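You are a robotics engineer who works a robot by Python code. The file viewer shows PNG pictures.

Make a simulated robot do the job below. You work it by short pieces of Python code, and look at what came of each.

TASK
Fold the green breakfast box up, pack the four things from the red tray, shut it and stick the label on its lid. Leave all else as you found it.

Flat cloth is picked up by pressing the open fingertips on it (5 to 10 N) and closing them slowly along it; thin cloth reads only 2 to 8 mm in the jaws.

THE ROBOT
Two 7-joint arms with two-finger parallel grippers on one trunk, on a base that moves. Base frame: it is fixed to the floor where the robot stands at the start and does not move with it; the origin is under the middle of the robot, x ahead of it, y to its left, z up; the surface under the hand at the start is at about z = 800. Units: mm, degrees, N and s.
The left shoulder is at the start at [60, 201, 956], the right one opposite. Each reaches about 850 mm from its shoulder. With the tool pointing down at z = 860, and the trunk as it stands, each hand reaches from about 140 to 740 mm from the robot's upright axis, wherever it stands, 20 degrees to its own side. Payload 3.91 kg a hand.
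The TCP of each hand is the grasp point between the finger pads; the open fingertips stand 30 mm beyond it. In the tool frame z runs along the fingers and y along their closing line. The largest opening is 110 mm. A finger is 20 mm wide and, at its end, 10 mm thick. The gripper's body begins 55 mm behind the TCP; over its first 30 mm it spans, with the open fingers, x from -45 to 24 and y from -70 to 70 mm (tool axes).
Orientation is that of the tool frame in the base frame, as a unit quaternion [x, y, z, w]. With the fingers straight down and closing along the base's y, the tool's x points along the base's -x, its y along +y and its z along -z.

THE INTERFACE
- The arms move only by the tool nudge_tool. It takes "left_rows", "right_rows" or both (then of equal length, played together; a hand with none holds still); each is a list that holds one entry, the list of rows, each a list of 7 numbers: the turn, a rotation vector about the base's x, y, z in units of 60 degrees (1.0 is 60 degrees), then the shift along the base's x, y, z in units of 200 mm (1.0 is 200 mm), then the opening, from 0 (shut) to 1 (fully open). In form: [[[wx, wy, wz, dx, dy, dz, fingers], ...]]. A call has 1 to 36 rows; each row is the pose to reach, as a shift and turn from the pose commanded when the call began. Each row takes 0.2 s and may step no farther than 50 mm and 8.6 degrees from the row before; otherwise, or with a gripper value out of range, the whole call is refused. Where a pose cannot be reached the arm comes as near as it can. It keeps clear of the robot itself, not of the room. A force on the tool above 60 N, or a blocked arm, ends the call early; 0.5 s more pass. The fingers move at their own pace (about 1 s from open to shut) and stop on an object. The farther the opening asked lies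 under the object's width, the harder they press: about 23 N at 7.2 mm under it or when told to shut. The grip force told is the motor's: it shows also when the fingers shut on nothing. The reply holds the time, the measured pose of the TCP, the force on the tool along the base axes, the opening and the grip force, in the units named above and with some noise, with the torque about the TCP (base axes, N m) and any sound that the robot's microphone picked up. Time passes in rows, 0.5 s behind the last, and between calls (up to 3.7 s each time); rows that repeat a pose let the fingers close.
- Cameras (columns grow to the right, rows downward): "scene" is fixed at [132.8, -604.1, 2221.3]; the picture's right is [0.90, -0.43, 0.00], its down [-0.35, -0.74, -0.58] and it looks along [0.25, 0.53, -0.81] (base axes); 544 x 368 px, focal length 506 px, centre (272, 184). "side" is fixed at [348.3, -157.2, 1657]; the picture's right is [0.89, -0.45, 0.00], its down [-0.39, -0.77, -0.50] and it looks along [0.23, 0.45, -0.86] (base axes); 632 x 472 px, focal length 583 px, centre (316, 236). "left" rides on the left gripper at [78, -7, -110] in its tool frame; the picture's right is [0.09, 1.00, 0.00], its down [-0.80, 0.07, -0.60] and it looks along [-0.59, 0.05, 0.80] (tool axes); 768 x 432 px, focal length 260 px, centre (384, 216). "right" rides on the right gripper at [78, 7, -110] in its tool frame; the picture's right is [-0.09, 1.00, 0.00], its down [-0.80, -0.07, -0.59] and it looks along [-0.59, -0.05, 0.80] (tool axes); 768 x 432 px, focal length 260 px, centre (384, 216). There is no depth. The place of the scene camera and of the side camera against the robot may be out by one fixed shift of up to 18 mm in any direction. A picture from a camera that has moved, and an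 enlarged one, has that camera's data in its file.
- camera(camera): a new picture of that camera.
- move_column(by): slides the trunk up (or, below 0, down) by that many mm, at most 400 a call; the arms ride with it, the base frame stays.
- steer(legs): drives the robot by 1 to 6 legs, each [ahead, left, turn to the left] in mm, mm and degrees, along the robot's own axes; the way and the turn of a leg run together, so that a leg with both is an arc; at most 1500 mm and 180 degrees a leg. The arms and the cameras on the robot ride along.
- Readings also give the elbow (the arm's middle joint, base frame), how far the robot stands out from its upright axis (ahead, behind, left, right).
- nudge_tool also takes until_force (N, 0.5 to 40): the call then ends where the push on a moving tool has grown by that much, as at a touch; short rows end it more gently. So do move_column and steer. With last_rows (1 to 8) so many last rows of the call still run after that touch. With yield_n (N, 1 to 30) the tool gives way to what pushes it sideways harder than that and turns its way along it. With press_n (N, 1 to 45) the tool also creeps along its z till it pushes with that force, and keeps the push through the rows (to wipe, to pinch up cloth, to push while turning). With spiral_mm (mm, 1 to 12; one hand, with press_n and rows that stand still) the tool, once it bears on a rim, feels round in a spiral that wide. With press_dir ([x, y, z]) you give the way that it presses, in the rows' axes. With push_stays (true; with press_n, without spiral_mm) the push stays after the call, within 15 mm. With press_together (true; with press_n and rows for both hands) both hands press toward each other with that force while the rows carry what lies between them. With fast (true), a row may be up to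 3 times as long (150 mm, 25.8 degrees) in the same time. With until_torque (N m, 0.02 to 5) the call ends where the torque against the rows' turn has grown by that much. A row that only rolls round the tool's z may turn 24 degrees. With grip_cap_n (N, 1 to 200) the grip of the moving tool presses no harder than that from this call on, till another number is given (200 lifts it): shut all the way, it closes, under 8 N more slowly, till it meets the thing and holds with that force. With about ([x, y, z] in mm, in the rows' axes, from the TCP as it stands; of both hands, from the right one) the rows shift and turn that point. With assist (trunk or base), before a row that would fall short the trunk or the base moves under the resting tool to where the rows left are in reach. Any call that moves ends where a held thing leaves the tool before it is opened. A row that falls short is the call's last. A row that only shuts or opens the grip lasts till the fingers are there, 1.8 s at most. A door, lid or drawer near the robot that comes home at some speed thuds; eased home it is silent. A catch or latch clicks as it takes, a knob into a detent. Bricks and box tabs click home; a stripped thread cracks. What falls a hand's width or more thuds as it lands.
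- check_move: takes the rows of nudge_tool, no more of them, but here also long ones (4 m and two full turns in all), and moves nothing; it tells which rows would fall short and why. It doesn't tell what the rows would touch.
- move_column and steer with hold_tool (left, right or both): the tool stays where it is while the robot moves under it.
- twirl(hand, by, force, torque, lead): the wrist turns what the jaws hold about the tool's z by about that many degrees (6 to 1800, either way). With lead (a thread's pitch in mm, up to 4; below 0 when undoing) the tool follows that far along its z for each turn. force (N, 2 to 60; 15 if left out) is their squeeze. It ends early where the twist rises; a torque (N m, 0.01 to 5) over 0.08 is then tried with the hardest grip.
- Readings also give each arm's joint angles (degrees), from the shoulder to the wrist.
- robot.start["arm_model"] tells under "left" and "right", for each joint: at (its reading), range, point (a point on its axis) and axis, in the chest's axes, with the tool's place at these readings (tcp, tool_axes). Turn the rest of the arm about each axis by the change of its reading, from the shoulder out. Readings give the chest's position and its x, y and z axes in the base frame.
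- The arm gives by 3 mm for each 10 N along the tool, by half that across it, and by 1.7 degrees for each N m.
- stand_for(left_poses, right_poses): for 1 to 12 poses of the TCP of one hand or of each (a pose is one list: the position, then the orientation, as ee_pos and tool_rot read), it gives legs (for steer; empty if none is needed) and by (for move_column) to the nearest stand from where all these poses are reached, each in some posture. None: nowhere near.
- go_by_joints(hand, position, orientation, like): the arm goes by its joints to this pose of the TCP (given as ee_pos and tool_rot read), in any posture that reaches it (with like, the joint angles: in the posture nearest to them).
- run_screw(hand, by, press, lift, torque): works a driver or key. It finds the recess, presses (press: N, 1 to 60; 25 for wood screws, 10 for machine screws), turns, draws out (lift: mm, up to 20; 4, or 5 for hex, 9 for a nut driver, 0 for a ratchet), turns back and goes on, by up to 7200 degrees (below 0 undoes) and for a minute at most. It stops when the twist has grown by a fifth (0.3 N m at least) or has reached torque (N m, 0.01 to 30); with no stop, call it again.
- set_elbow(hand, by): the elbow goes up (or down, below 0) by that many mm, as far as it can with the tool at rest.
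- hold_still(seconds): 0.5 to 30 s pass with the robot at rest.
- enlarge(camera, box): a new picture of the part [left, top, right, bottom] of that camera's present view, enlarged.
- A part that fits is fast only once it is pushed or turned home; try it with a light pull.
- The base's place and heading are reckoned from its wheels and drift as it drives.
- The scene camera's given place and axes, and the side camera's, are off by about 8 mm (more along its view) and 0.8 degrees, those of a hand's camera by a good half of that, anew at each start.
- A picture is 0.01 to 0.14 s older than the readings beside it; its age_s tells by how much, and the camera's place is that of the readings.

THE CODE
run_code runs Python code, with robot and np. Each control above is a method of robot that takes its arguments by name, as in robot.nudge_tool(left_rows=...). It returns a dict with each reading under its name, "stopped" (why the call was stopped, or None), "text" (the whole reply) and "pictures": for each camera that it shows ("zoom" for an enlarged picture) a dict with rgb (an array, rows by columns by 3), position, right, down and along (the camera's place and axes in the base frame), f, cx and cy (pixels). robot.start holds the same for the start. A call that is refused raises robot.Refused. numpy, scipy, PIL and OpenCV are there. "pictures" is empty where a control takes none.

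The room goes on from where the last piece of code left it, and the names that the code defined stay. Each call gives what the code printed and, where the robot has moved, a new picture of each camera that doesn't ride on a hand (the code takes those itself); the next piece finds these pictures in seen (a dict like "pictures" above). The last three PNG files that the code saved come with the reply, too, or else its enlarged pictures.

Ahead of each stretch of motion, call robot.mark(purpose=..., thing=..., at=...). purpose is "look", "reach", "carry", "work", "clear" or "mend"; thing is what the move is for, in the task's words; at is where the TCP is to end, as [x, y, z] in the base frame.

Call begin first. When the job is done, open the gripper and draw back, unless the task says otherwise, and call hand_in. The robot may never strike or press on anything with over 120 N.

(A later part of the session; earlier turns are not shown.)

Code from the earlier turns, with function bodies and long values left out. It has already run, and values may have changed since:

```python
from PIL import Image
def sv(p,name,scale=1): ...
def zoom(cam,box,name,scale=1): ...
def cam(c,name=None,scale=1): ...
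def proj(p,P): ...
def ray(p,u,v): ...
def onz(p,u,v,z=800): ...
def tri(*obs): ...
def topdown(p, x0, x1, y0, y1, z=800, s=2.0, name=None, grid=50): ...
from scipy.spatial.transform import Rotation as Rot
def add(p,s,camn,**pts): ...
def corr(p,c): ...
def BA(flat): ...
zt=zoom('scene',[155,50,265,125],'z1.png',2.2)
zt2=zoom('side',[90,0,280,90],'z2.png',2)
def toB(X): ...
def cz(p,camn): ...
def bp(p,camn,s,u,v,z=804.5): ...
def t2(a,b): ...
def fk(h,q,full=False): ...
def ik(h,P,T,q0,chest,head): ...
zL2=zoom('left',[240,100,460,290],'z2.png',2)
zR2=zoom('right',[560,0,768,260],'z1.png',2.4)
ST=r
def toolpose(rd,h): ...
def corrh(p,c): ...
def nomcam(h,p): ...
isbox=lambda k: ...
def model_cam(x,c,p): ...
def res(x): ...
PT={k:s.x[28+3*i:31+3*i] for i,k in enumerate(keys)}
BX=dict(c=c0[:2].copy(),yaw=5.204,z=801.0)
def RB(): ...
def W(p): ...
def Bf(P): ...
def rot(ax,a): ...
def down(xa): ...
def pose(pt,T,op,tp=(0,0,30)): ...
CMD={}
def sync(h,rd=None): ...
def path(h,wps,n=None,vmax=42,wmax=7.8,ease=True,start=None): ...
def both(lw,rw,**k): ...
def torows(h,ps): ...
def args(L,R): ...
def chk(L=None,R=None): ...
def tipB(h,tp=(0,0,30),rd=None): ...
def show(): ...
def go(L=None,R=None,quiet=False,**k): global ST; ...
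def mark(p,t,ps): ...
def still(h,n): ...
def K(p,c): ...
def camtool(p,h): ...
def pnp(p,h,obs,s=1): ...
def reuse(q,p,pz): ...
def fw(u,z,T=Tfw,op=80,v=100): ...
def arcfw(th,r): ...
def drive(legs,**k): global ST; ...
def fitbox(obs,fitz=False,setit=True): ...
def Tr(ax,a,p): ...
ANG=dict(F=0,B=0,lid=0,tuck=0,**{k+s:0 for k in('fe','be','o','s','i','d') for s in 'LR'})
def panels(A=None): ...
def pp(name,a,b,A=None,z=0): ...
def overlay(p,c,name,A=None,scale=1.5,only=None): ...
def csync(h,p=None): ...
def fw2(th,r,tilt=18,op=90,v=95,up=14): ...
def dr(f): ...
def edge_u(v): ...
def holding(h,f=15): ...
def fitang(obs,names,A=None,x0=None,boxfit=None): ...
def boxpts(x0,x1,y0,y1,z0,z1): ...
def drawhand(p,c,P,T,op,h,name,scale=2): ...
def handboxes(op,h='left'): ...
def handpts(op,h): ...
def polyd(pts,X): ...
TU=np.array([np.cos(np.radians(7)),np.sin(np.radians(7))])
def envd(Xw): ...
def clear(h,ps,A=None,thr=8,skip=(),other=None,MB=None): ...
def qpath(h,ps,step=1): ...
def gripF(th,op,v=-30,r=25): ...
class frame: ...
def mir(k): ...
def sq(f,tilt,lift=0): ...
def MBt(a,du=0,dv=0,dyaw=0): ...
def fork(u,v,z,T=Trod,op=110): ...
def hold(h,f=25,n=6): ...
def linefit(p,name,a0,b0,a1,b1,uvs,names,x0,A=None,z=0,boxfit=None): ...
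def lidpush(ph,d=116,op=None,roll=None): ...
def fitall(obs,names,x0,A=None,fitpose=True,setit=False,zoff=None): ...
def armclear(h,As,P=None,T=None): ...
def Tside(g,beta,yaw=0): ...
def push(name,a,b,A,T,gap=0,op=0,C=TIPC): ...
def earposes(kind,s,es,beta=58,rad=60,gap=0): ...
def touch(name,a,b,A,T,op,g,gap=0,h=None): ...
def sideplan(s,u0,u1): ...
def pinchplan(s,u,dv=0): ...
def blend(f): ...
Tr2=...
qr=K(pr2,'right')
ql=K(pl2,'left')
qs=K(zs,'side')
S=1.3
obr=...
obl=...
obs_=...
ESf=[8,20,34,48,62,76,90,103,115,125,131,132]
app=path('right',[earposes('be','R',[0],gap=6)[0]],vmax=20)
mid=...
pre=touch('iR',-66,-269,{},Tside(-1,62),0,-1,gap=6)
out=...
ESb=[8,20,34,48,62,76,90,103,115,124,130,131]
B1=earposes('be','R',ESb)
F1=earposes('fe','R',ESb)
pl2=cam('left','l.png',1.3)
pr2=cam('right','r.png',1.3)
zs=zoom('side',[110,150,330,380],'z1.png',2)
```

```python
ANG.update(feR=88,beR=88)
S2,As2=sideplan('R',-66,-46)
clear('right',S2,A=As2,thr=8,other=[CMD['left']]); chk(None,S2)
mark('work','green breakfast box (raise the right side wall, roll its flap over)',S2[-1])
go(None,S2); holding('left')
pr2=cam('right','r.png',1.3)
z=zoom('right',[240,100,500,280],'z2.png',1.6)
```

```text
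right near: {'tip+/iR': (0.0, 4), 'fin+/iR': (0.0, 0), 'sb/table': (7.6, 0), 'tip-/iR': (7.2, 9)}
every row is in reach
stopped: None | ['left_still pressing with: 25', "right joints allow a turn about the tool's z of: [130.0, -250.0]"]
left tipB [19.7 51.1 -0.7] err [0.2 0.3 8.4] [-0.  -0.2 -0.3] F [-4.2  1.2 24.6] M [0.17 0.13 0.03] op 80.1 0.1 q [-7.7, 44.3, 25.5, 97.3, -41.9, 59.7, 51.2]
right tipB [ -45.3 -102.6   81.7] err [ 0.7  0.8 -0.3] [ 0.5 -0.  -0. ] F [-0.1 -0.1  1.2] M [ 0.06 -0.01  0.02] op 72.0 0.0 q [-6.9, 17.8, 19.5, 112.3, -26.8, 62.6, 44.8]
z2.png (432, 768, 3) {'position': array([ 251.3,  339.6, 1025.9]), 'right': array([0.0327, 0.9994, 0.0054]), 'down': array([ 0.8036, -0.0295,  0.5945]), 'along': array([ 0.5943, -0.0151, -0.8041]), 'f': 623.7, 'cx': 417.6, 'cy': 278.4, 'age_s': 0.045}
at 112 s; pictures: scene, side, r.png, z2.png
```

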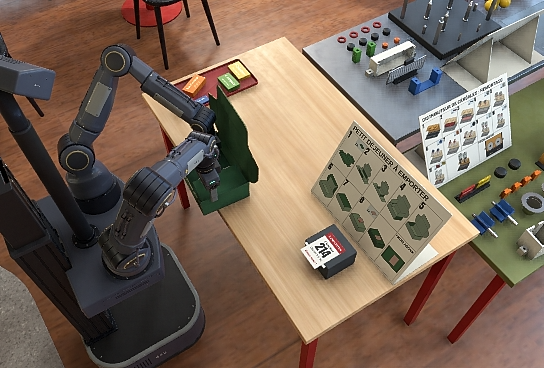

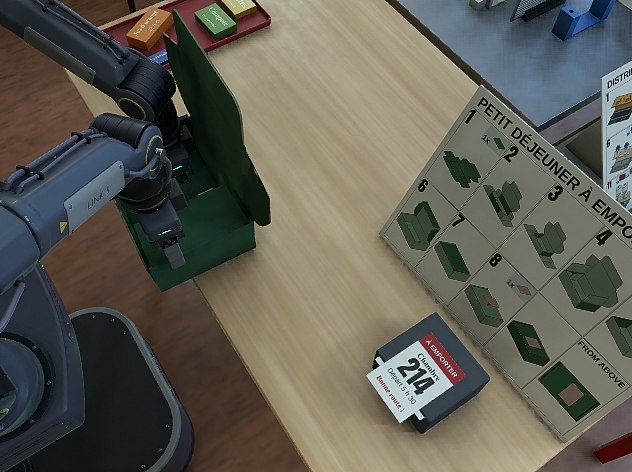

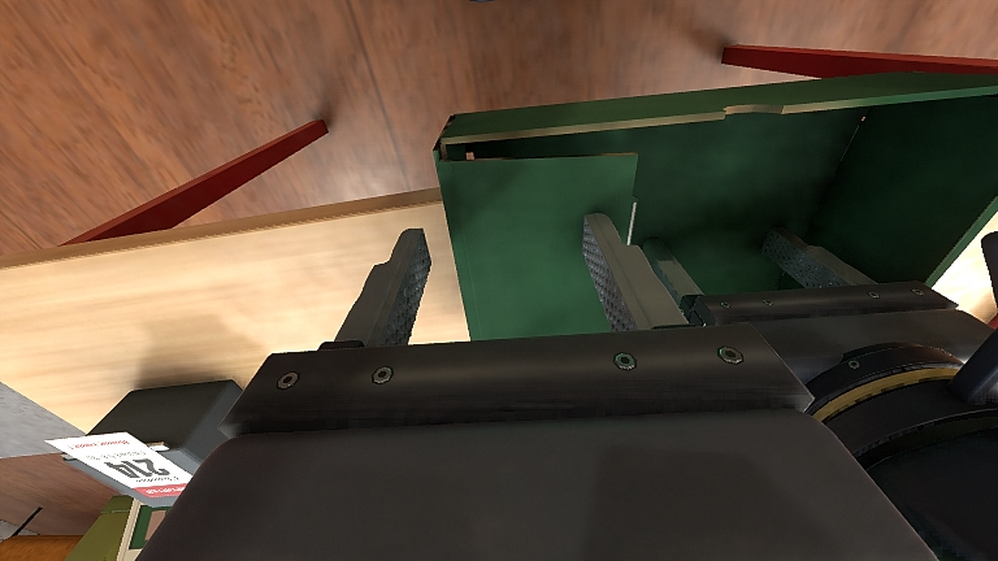

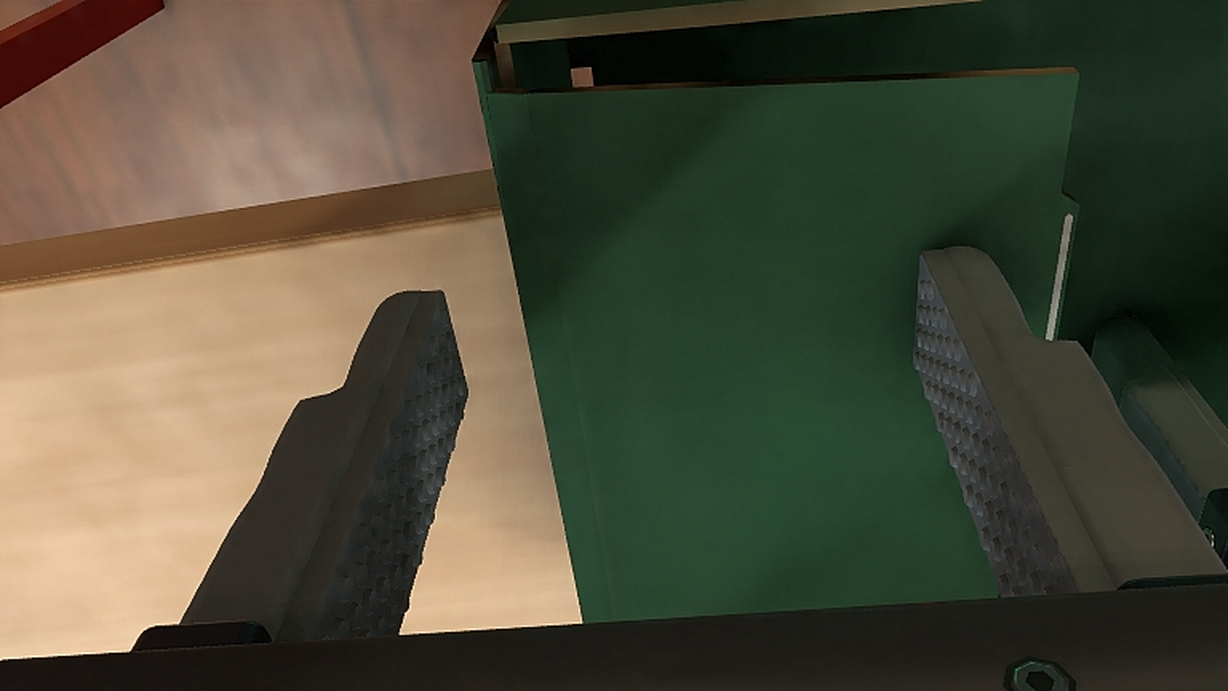

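```python
q=K(z,'right'); Pt,Tt=camtool(z,'right')
e=[Bf(onz(q,u/1.6,v/1.6,BX['z']+78))[1] for u,v in[(472,62),(527,345),(582,622)]]; tv=Bf(Pt+Tt@[0,0,30]); cv=Bf(CMD['right'][0]+CMD['right'][1]@[0,0,30]); print(e,tv,cv)
dv=float(np.clip(-(np.mean(e)-tv[1]+cv[1])-129.3,-2.5,2.5)); print(dv)
PR=[]
for ga,r,vb in [(100,56,137),(111,58,134),(122,61,132),(133,64,131),(143,67,130.5),(151,69.5,130),(157,71,130),(161,71.5,130),(162,71.5,130)]:
    a=np.radians(ga); va=122-r*np.sin(a)+1.3*np.cos(a); zz=77.5+r*np.cos(a)+1.3*np.sin(a)
    PR.append(pose([-45,-((va+vb)/2+dv),zz],down(180),vb-va))
PR+=[pose([-45,-(v+dv),zz],down(180),0) for v,zz in[(118,10),(122,10.5),(126,11.5),(129,13),(129.5,13.5),(129.5,13.5)]]
mark('work','green breakfast box (press the right tabs home)',PR[-1])
go(None,PR)
z1=zoom('left',[0,20,200,280],'z1.png',1.8)
z2=zoom('right',[270,90,450,280],'z2.png',1.8)
```

```text
[np.float64(-129.10676378321182), np.float64(-129.01354343008336), np.float64(-128.64410310359736)] [ -43.23866445 -103.02341312   82.20193533] [ -46.         -103.64589803   82.02671151]
0.2439550158009638
stopped: None | ['left_still pressing with: 25', "right joints allow a turn about the tool's z of: [220.0, -250.0]"]
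left tipB [21.  49.5 -2. ] err [ 1.4 -1.3  7.1] [-0.  -0.3 -0. ] F [-1.5 -1.2 23.9] M [0.25 0.13 0.21] op 80.3 0.4 q [-7.8, 44.3, 25.4, 97.3, -41.9, 59.6, 51.6]
right tipB [ -44. -127.   14.] err [1.  2.6 0.5] [ 0.1 -0.   0.1] F [-0.3  2.   3. ] M [ 0.11 -0.05 -0.06] op 8.9 22.9 q [-3.5, 23.0, 14.9, 118.7, -32.9, 50.3, 45.2]
z1.png (432, 768, 3) {'position': array([304.9, 482.6, 942.9]), 'right': array([-0.1384,  0.9904, -0.0013]), 'down': array([0.793 , 0.1116, 0.599 ]), 'along': array([ 0.5933,  0.0819, -0.8008]), 'f': 431.8, 'cx': 638.0, 'cy': 325.7, 'age_s': 0.022}
z2.png (432, 768, 3) {'position': array([253.4, 315.1, 957.9]), 'right': array([0.0323, 0.9995, 0.0031]), 'down': array([ 0.8032, -0.0279,  0.595 ]), 'along': array([ 0.5948, -0.0167, -0.8037]), 'f': 590.9, 'cx': 438.6, 'cy': 286.5, 'age_s': 0.047}
at 115 s; pictures: scene, side, z1.png, z2.png
```

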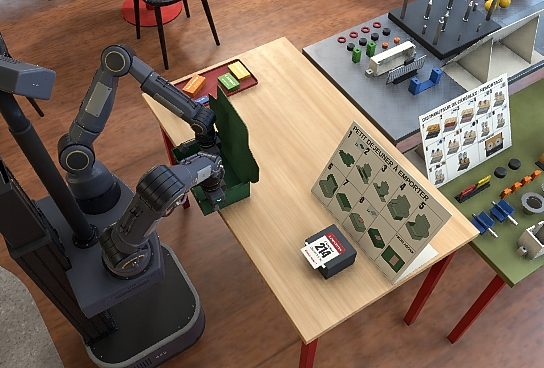

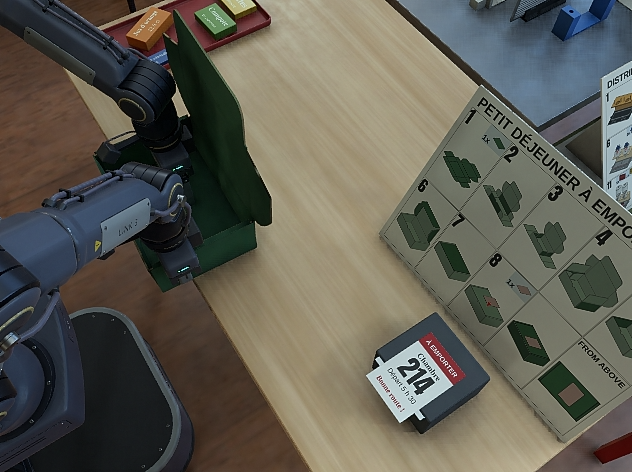

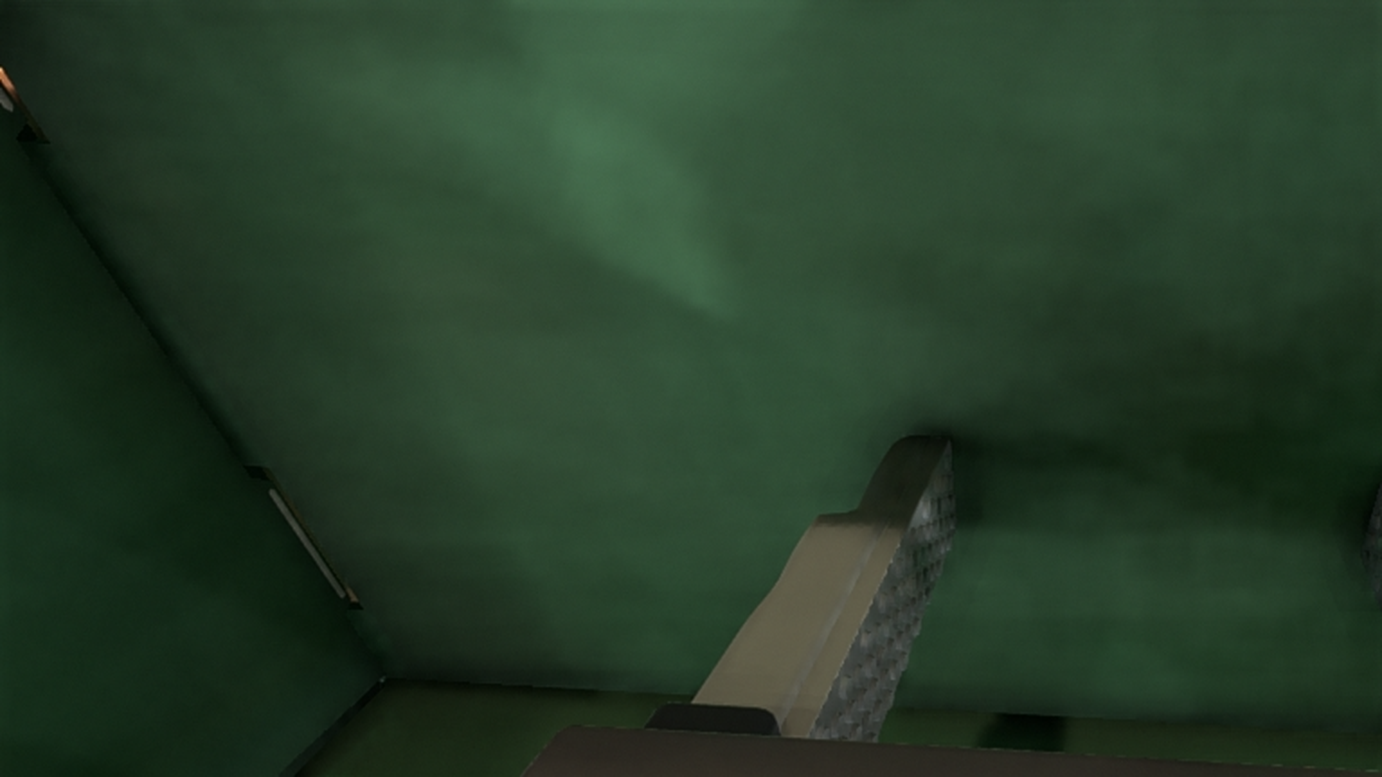

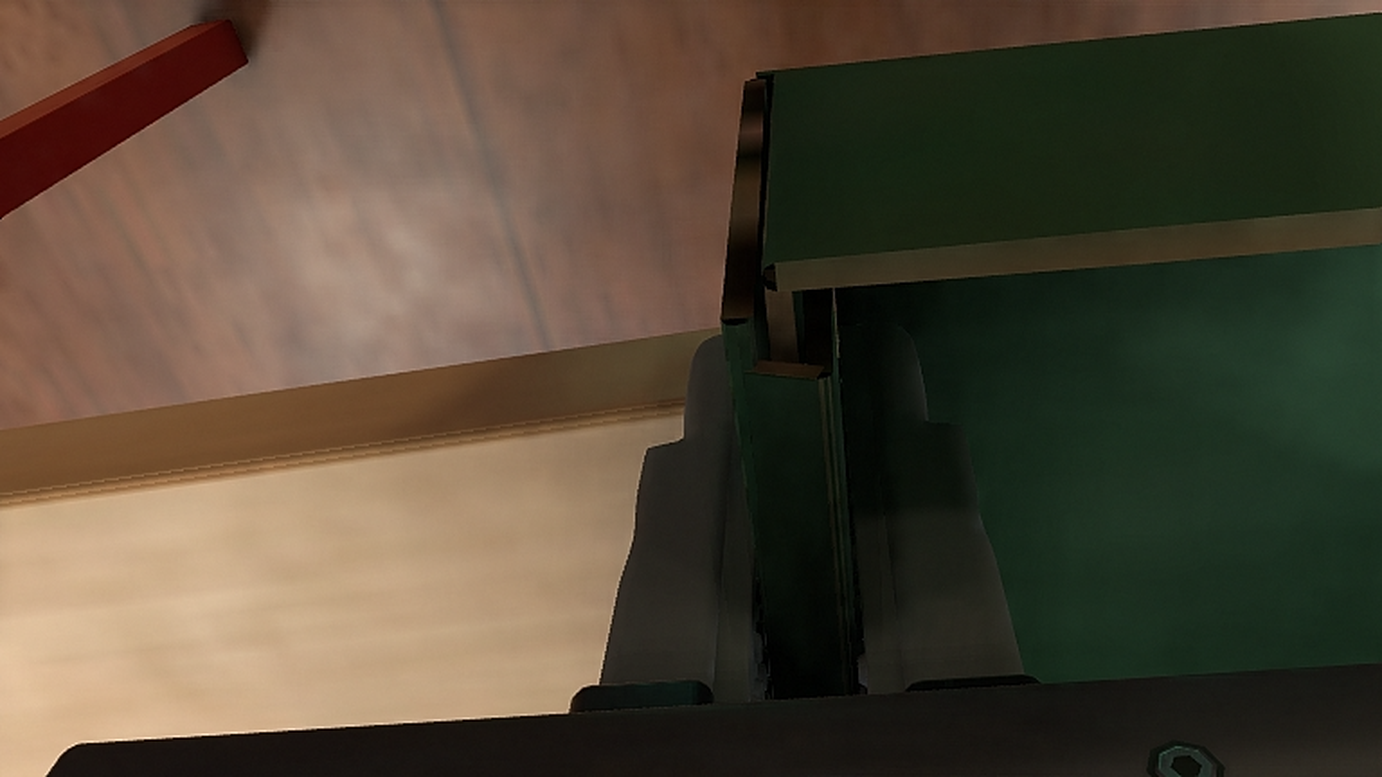

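```python
zt3=zoom('scene',[155,50,265,125],'z1.png',2.2)
def rect(p,z,name,x0=330,x1=760,y0=740,y1=1000,s=3):
    return topdown(p,x0,x1,y0,y1,z=z,s=s,grid=20)
ims=[rect(K(zt,'scene'),814,None),rect(K(zL2,'left'),814,None),rect(K(zR2,'right'),814,None)]
Image.fromarray(np.concatenate(ims[:2],1)).save('a.png'); Image.fromarray(np.concatenate([ims[2],rect(K(zt2,'side'),814,None)],1)).save('b.png')
print({k:PT[k].round(1).tolist() for k in PT if k[:3] in('jus','com','gal','bar')})
```

```text
z1.png (368, 544, 3) {'position': array([ 132.8, -604.1, 2221.3]), 'right': array([ 0.9044, -0.4267,  0.    ]), 'down': array([-0.3473, -0.7362, -0.5808]), 'along': array([ 0.2478,  0.5253, -0.8141]), 'f': 2480.5, 'cx': 576.2, 'cy': 657.5, 'age_s': 0.127}
{'jusA': [490.8, 944.5, 826.0], 'jusB': [521.8, 907.3, 825.4], 'jusC': [445.2, 844.7, 826.2], 'jusD': [414.4, 882.8, 826.3], 'compA': [619.5, 906.0, 818.5], 'compB': [634.7, 822.8, 819.1], 'compC': [582.8, 811.8, 818.8], 'compD': [566.6, 892.3, 821.1], 'galB': [698.3, 864.8, 812.3], 'galC': [645.4, 857.3, 813.1], 'barA': [490.9, 826.4, 813.4], 'barB': [496.7, 796.0, 813.5], 'galA': [683.0, 952.2, 817.2], 'galD': [631.5, 947.0, 815.3], 'barC': [395.3, 775.9, 814.0], 'barD': [389.3, 806.6, 813.1]}
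at 115 s; pictures: z1.png, a.png, b.png
```

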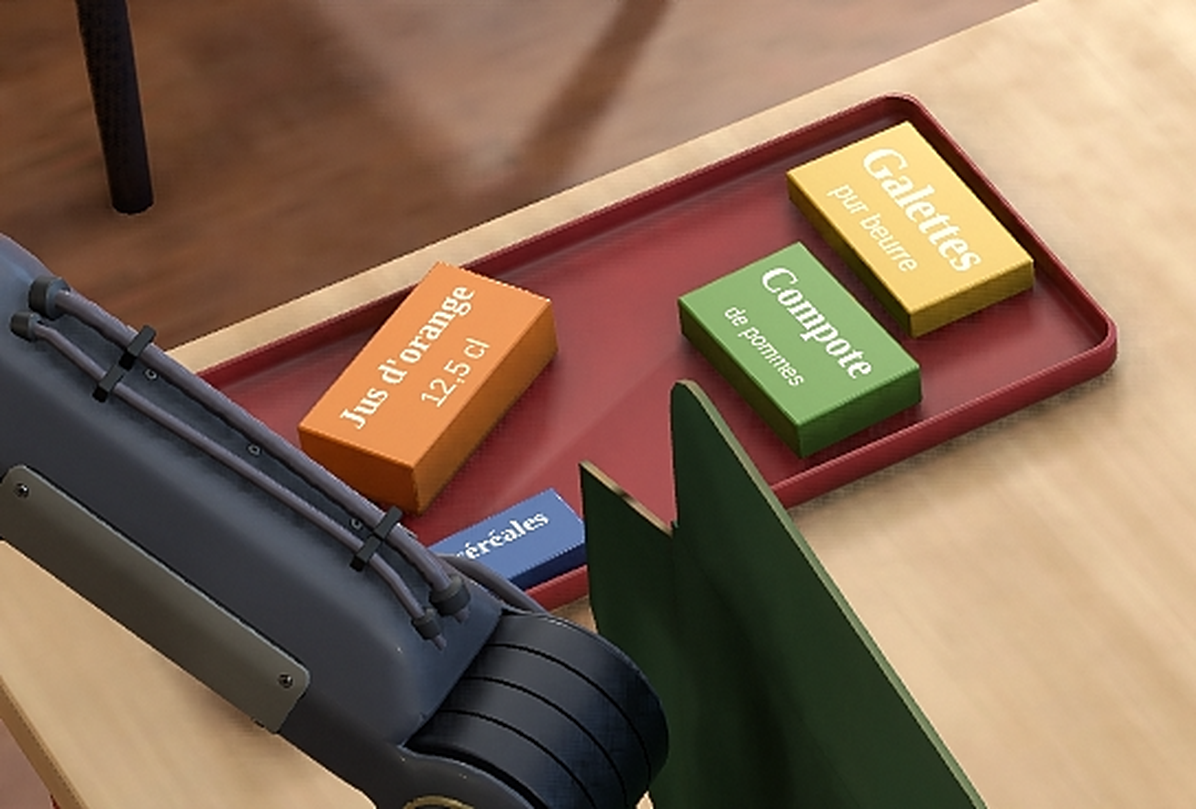

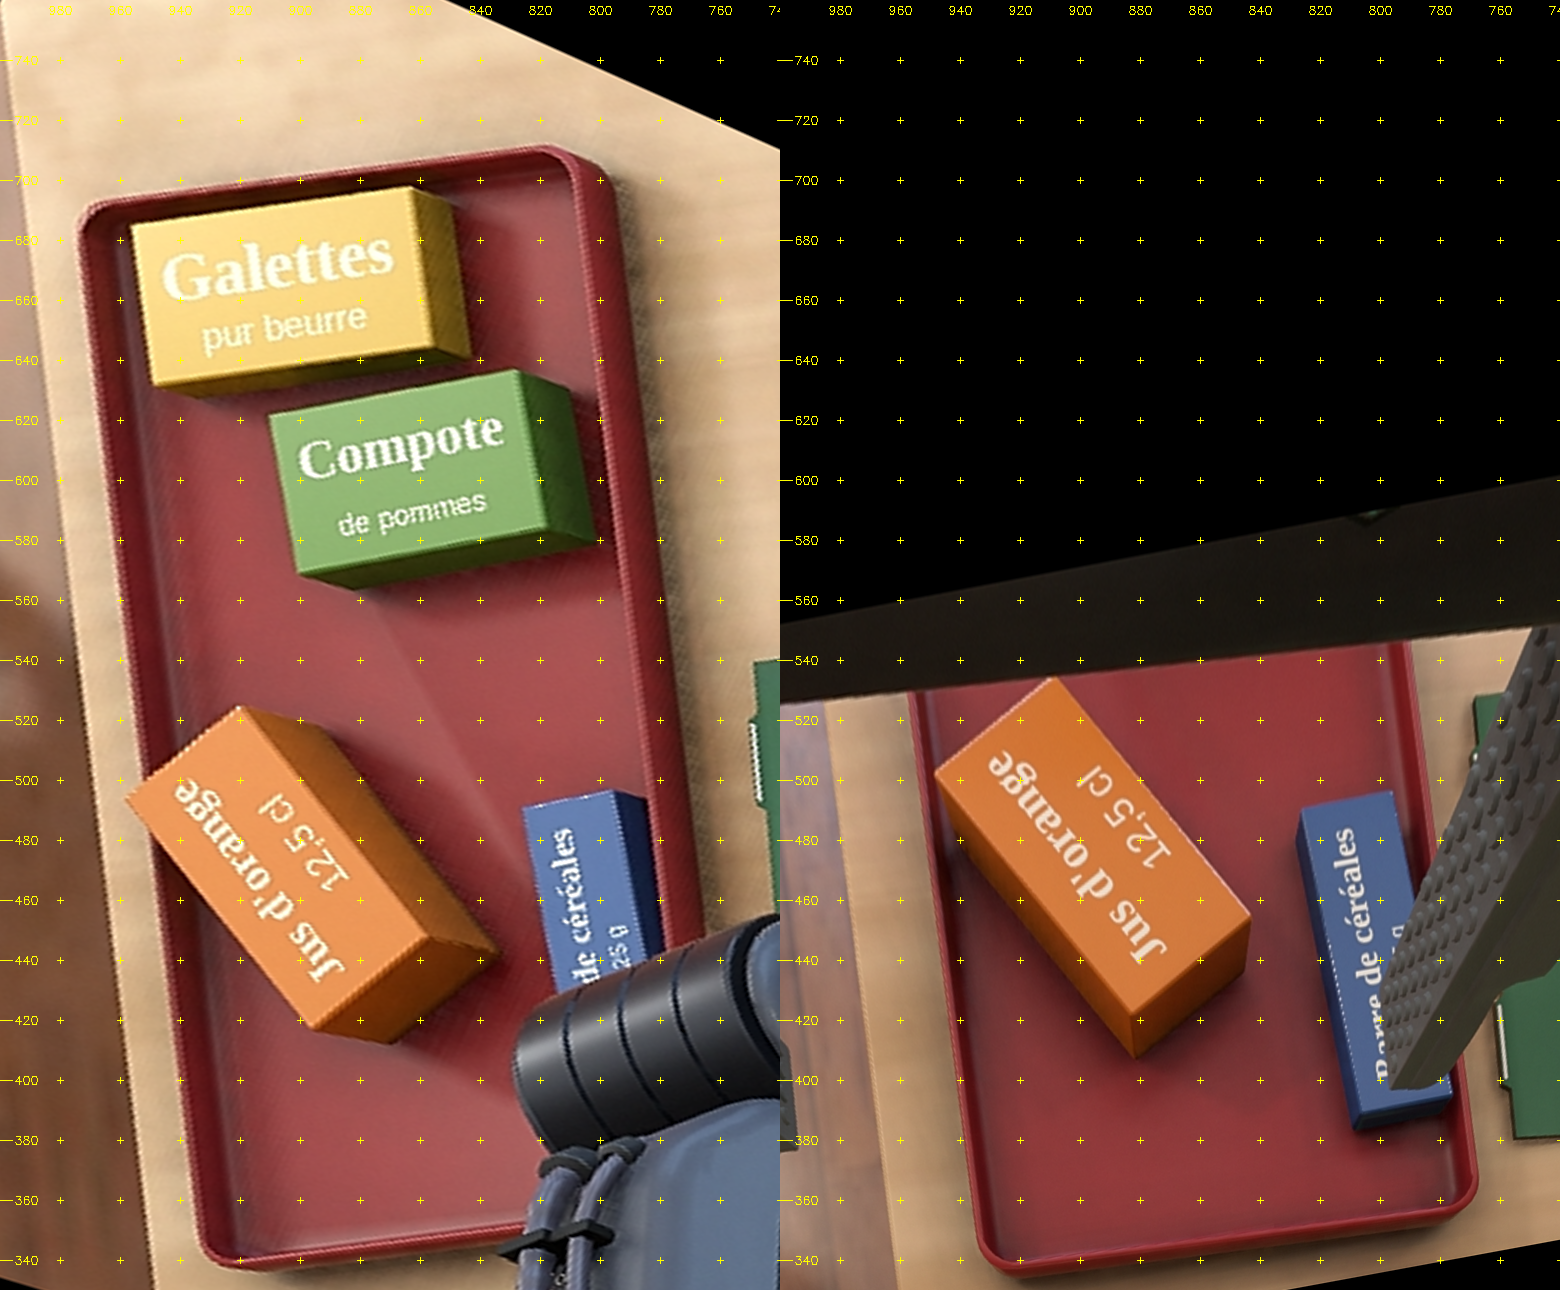

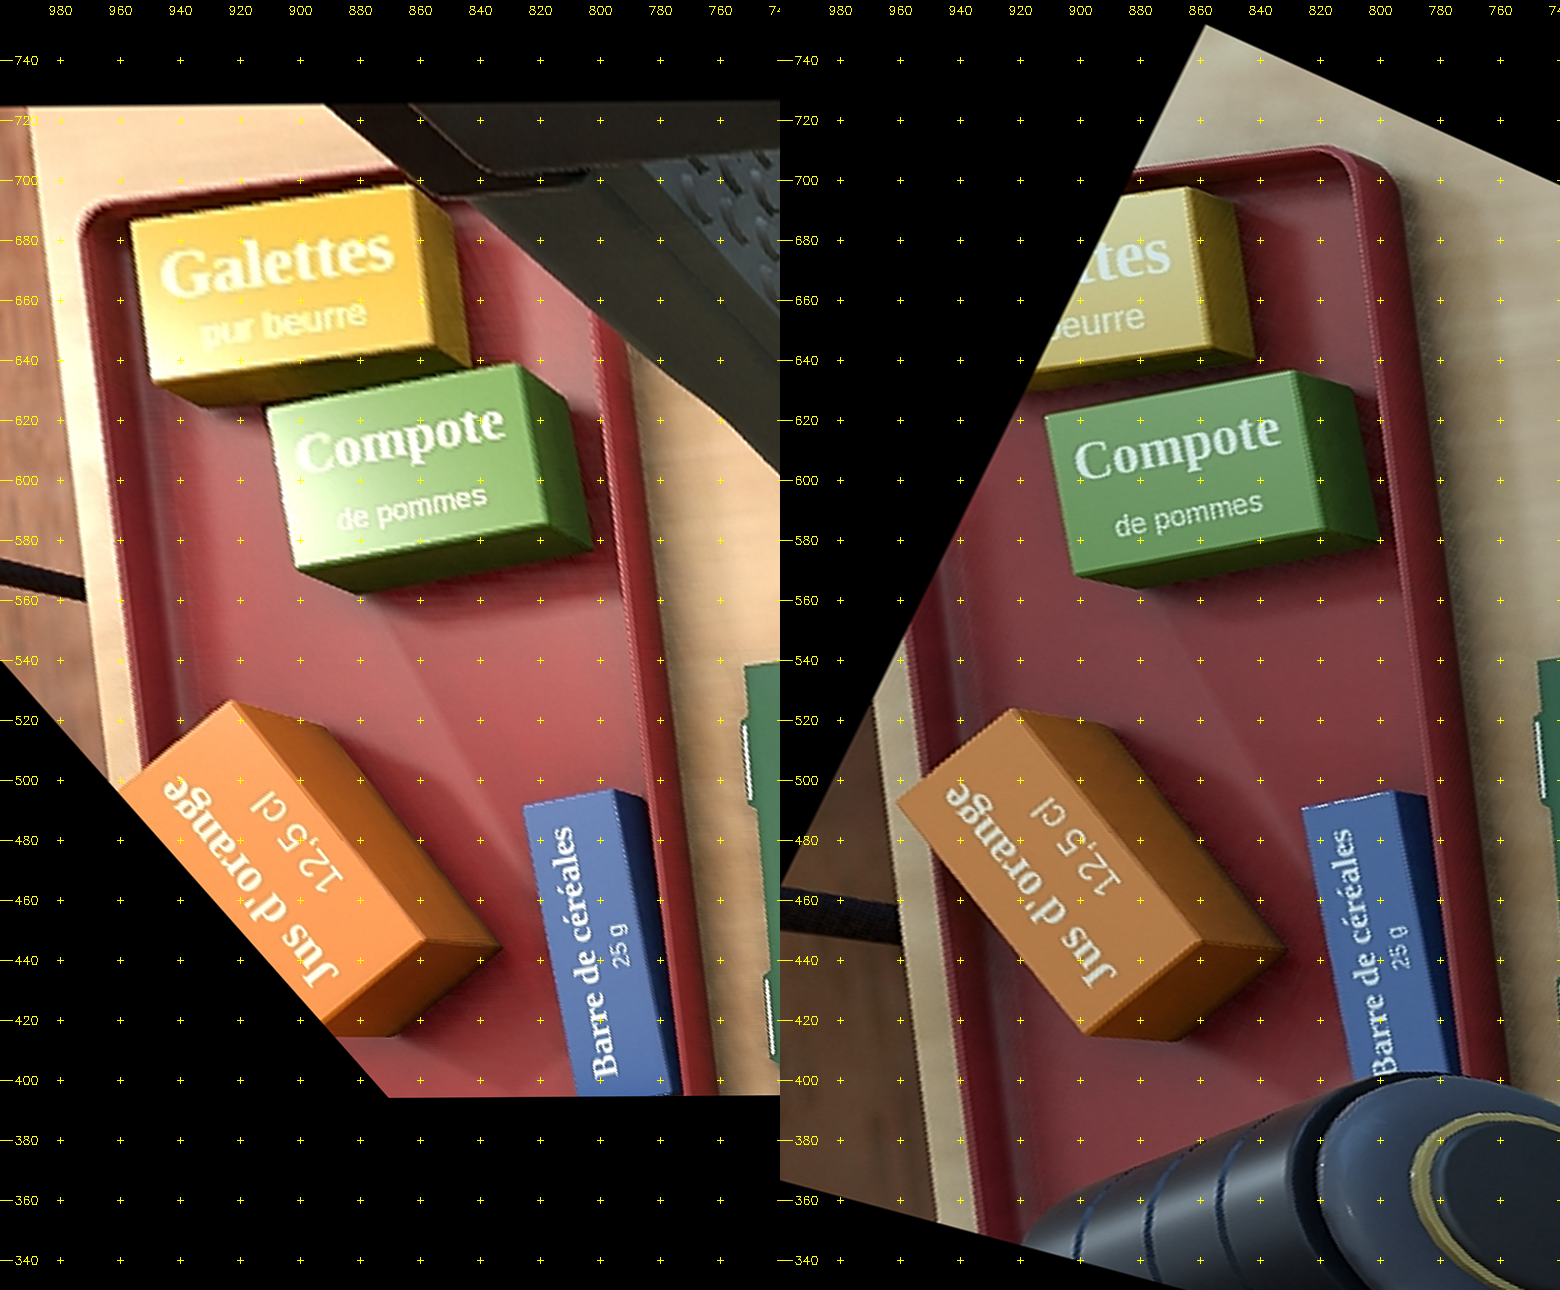

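```python
ANG.update(oR=90,sR=90,iR=90)
def wpose(P,yawx,op,tp=(0,0,30)):
    T=down(yawx); return (np.array(P,float)-T@np.array(tp,float),T,float(op))
NEW=dict(c=BX['c']+25*TU,yaw=6.9); hd=np.radians(6.9); D=np.array([130*np.cos(hd)-90*np.sin(hd),130*np.sin(hd)+90*np.cos(hd),0])
P0,T0,_=CMD['right']; pb=Bf(P0)+[0,2.3,1.5]; Tb=RB().T@T0
fr=[0,0,0,.1,.3,.55,.8,.95,1]; R=[]
for f in fr:
    with frame(**blend(f)): R.append((W(pb),RB()@Tb,0.))
pre=wpose(np.array([601,858,862])-D,190.8,102)
L=path('left',[pose([16,54,60],down(180),82),pose([12,85,108],down(181),88),pose([25,200,112],down(184),96),pose([75,285,90],down(186),100),pre])
fr+=[1]*(len(L)-len(fr))
for i in range(1,len(L)):
    with frame(**blend(fr[i])): clear('left',[L[i]],thr=10,other=[R[min(i,len(R)-1)]])
chk(L,R)
```

```text
left near: {}
left near: {}
left near: {}
left near: {}
left near: {}
left near: {}
left near: {}
left near: {}
left near: {}
left near: {}
every row is in reach
at 115 s; pictures: scene, side
```

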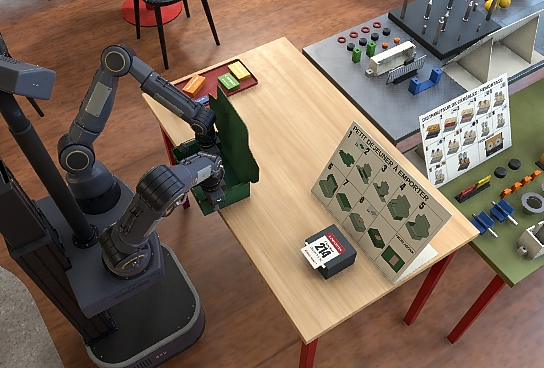

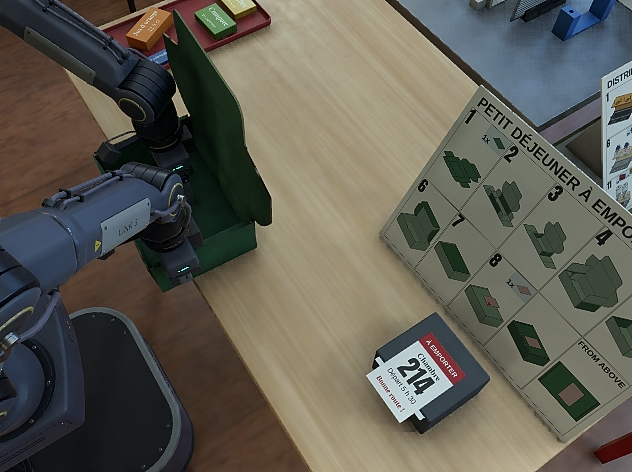

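```python
import inspect
print(BX, NEW, D)
print(len(L), len(R))
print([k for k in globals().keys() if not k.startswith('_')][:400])
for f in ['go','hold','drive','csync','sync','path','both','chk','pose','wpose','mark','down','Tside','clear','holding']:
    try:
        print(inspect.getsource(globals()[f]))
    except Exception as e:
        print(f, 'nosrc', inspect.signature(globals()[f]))
cam('side','side0',2)
cam('left','left0',1)
cam('right','right0',1)
```

```text
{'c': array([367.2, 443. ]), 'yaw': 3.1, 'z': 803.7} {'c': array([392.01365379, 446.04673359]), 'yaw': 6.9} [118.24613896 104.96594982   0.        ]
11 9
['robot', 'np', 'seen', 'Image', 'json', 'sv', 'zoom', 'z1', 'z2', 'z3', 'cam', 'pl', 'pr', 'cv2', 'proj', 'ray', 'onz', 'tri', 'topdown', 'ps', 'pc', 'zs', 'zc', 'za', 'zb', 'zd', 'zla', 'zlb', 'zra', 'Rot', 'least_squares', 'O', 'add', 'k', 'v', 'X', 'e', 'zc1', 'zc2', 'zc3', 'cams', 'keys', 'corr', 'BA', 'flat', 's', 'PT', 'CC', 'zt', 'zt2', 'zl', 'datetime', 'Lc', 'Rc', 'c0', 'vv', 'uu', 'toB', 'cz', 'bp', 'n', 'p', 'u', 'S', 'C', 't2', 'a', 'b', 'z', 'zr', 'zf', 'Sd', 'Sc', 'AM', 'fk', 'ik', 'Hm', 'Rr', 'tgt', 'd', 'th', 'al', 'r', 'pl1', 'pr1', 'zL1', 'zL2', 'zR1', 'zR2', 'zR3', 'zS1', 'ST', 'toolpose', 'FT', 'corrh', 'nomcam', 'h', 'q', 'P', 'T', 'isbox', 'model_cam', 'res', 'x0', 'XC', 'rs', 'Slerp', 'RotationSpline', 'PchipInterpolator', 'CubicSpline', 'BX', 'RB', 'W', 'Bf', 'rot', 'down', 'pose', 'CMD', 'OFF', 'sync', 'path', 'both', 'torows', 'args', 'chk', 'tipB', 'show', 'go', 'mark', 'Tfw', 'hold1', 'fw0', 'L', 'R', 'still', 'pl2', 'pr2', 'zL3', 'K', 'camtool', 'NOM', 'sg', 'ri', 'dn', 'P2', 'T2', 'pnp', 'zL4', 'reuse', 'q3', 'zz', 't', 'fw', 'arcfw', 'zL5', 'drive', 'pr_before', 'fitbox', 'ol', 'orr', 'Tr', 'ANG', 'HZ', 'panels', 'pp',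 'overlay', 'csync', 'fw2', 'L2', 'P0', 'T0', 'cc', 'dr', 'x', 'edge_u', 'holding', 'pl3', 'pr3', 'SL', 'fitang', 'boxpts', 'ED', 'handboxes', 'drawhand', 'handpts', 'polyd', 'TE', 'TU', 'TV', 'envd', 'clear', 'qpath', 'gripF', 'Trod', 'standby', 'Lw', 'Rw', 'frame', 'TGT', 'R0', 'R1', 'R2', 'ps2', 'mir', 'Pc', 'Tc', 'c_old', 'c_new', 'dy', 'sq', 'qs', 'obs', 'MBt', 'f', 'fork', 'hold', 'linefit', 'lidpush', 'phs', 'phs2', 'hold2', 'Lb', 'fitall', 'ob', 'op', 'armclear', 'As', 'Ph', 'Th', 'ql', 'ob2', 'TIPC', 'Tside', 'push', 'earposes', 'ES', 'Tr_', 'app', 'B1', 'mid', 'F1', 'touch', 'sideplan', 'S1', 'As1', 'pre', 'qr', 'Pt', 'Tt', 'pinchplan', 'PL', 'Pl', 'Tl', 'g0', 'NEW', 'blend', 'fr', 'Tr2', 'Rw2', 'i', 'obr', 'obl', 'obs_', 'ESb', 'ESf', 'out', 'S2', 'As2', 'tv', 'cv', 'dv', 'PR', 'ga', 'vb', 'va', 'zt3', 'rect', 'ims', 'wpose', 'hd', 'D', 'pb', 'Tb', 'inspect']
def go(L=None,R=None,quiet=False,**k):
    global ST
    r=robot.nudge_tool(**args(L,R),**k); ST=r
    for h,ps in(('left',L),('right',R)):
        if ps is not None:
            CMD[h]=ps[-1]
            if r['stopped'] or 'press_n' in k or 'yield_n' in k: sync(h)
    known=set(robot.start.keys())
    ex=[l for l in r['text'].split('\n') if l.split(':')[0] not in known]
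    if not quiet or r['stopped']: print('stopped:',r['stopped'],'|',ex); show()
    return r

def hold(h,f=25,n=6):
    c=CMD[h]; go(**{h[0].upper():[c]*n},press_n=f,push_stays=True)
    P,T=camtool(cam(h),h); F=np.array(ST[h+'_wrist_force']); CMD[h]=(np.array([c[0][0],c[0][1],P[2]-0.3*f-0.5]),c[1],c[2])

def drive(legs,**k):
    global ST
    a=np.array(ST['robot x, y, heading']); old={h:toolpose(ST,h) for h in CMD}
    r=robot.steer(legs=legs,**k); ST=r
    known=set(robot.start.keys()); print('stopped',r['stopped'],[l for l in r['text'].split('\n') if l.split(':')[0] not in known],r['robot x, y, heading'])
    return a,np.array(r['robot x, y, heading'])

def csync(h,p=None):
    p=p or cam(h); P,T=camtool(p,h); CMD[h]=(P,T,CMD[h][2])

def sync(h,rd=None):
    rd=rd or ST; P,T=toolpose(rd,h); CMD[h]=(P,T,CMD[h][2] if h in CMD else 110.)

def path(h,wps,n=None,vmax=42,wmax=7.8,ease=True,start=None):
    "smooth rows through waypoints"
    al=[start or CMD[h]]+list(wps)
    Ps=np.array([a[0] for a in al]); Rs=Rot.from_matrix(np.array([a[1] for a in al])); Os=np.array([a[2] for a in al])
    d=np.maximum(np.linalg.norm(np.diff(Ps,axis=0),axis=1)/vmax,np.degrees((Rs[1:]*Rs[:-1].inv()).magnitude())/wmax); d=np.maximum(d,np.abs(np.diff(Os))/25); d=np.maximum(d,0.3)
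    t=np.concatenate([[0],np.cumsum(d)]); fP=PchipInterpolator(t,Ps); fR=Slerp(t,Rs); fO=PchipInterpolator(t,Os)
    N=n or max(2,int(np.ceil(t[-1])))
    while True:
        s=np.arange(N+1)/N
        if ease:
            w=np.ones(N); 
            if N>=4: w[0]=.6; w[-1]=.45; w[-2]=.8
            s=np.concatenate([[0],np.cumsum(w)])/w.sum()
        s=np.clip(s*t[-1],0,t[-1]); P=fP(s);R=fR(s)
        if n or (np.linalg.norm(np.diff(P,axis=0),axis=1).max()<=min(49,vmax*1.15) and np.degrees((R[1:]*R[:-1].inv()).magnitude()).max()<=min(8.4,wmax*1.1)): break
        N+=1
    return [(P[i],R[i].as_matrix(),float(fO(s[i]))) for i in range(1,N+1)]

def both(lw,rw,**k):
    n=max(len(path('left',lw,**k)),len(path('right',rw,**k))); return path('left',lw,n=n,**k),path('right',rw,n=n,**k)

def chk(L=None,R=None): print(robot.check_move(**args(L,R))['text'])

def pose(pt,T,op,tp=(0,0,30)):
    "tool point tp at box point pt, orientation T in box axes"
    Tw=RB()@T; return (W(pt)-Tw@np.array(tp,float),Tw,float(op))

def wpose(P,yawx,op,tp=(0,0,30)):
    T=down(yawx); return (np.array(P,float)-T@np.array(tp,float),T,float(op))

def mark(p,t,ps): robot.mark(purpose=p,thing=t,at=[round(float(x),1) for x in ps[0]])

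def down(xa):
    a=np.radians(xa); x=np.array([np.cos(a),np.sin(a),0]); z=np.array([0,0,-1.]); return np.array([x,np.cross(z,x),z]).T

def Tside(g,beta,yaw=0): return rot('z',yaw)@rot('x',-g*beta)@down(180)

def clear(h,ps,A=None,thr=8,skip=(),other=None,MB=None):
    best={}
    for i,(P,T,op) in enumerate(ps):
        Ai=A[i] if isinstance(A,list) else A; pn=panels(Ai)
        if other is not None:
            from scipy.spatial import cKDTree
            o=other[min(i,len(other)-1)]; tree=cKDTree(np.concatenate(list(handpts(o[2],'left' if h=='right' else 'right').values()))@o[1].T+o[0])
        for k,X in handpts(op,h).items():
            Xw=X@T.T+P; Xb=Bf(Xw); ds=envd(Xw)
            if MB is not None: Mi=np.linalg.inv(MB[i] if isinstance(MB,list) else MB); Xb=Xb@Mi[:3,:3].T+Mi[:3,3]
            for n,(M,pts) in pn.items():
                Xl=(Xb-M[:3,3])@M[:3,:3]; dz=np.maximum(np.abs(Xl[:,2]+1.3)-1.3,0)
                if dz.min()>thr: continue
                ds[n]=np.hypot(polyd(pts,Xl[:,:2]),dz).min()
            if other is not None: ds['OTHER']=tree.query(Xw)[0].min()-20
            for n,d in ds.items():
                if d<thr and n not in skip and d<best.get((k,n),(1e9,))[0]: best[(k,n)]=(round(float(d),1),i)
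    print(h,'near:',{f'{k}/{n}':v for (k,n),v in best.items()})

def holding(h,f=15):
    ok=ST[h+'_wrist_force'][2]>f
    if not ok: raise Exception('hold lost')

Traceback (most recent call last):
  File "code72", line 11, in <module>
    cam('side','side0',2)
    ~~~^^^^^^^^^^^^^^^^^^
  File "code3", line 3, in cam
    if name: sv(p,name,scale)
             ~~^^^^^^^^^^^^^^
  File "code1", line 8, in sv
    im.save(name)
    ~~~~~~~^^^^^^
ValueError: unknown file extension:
at 115 s; pictures: none, as the robot has not moved
```

```python
print(ANG)
cam('side','side0.png',2)
cam('left','left0.png',1)
cam('right','right0.png',1)
show()
```

```text
{'F': 86, 'B': 86, 'lid': 1, 'tuck': 0, 'feL': 89, 'feR': 88, 'beL': 89, 'beR': 88, 'oL': 88, 'oR': 90, 'sL': 88, 'sR': 90, 'iL': 92, 'iR': 90, 'dL': np.float64(1.556248706657259), 'dR': 0}
left tipB [21.  49.5 -2. ] err [ 1.4 -1.3  7.1] [-0.  -0.3 -0. ] F [-1.5 -1.2 23.9] M [0.25 0.13 0.21] op 80.3 0.4 q [-7.8, 44.3, 25.4, 97.3, -41.9, 59.6, 51.6]
right tipB [ -44. -127.   14.] err [1.  2.6 0.5] [ 0.1 -0.   0.1] F [-0.3  2.   3. ] M [ 0.11 -0.05 -0.06] op 8.9 22.9 q [-3.5, 23.0, 14.9, 118.7, -32.9, 50.3, 45.2]
at 115 s; pictures: side0.png, left0.png, right0.png
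```

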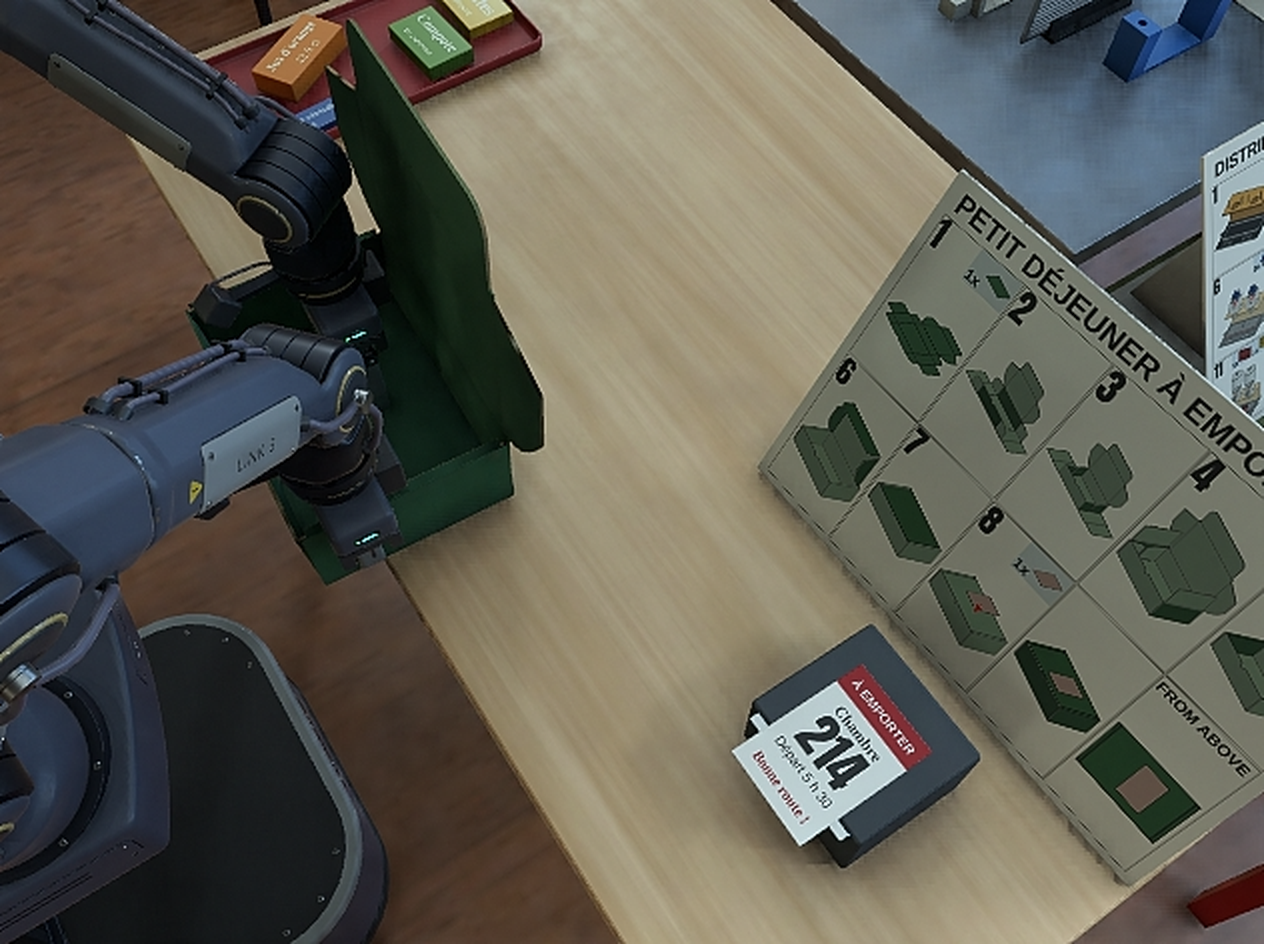

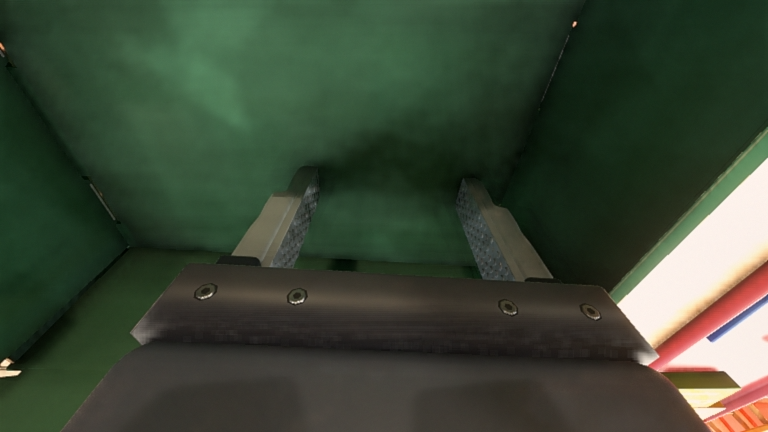

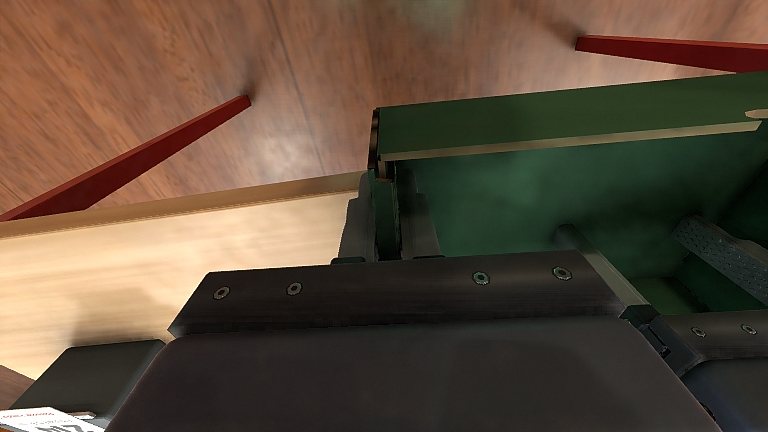

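```python
for P,T,o in L: print(Bf(P+T@[0,0,30]).round(1),np.degrees(Rot.from_matrix(RB().T@T@down(180).T).as_rotvec()).round(1),round(o))
print()
for P,T,o in R: print(Bf(P+T@[0,0,30]).round(1),np.degrees(Rot.from_matrix(RB().T@T@down(180).T).as_rotvec()).round(1),round(o))
print(pre)
chk(L,R)
print(ST['text'])
```

```text
[18.5 51.3 17.3] [ 0.   0.  -0.1] 80
[16.2 53.8 57.8] [ 0.  0. -0.] 82
[12.4 72.4 99.7] [0.  0.  0.7] 86
[ 13.4 104.1 109.5] [0.  0.  1.6] 90
[ 17.7 147.3 111.3] [0.  0.  2.7] 93
[ 23.7 191.9 112. ] [0.  0.  3.8] 96
[ 35.5 232.2 108.7] [0.  0.  4.7] 98
[ 58.7 269.6  98. ] [0.  0.  5.5] 99
[ 85.7 291.2  84.5] [0.  0.  6.4] 101
[114.1 301.1  68.7] [0.  0.  7.2] 102
[132.2 303.3  58.3] [0.  0.  7.7] 102

[ -45.  -127.4   15. ] [ 0.  0. -0.] 0
[ -45.  -127.4   15. ] [ 0.  0. -0.] 0
[ -45.  -127.4   15. ] [ 0.  0. -0.] 0
[ -41.7 -127.6   15. ] [0.  0.  0.4] 0
[ -35.  -127.8   15. ] [0.  0.  1.1] 0
[ -26.6 -128.1   15. ] [0.  0.  2.1] 0
[ -18.2 -128.3   15. ] [0. 0. 3.] 0
[ -13.2 -128.4   15. ] [0.  0.  3.6] 0
[ -11.5 -128.4   15. ] [0.  0.  3.8] 0
(array([482.75386104, 753.03405018, 892.        ]), array([[-0.98228725, -0.18738131,  0.        ],
       [-0.18738131,  0.98228725,  0.        ],
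       [ 0.        ,  0.        , -1.        ]]), 102.0)
every row is in reach
time_s: 115.3
left_ee_pos: [385.3, 493.6, 831.7]
left_tool_rot: [-0.026, 1.0, 0.0, 0.003]
left_wrist_force: [-1.4, -1.3, 23.9]
left_still pressing with: 25
left_ft_torque: [0.24, 0.14, 0.21]
left_opening: 80.3
left_finger_force: 0.4
left_joint angles: [-7.8, 44.3, 25.4, 97.3, -41.9, 59.6, 51.6]
left_elbow: [207.2, 696.4, 1195.8]
right_ee_pos: [330.1, 313.7, 847.7]
right_tool_rot: [-0.028, 1.0, 0.001, 0.0]
right_wrist_force: [-0.4, 2.0, 3.0]
right_ft_torque: [0.11, -0.04, -0.06]
right_opening: 8.9
right_finger_force: 22.9
right_joint angles: [-3.5, 23.0, 14.9, 118.7, -32.9, 50.3, 45.2]
right_elbow: [171.5, 133.5, 1252.3]
right joints allow a turn about the tool's z of: [220.0, -250.0]
trunk travel left (down, up): [-400.0, 190.0]
robot x, y, heading: [-56.5, 406.9, 6.9]
stands out: [500.0, 287.0, 324.0, 372.0]
chest position: [-55.3, 407.8, 955.9]
chest axes: [[0.9925, 0.1222, -0.0006], [-0.1222, 0.9925, 0.0], [0.0006, 0.0, 1.0]]
at 115 s; pictures: scene, side
```

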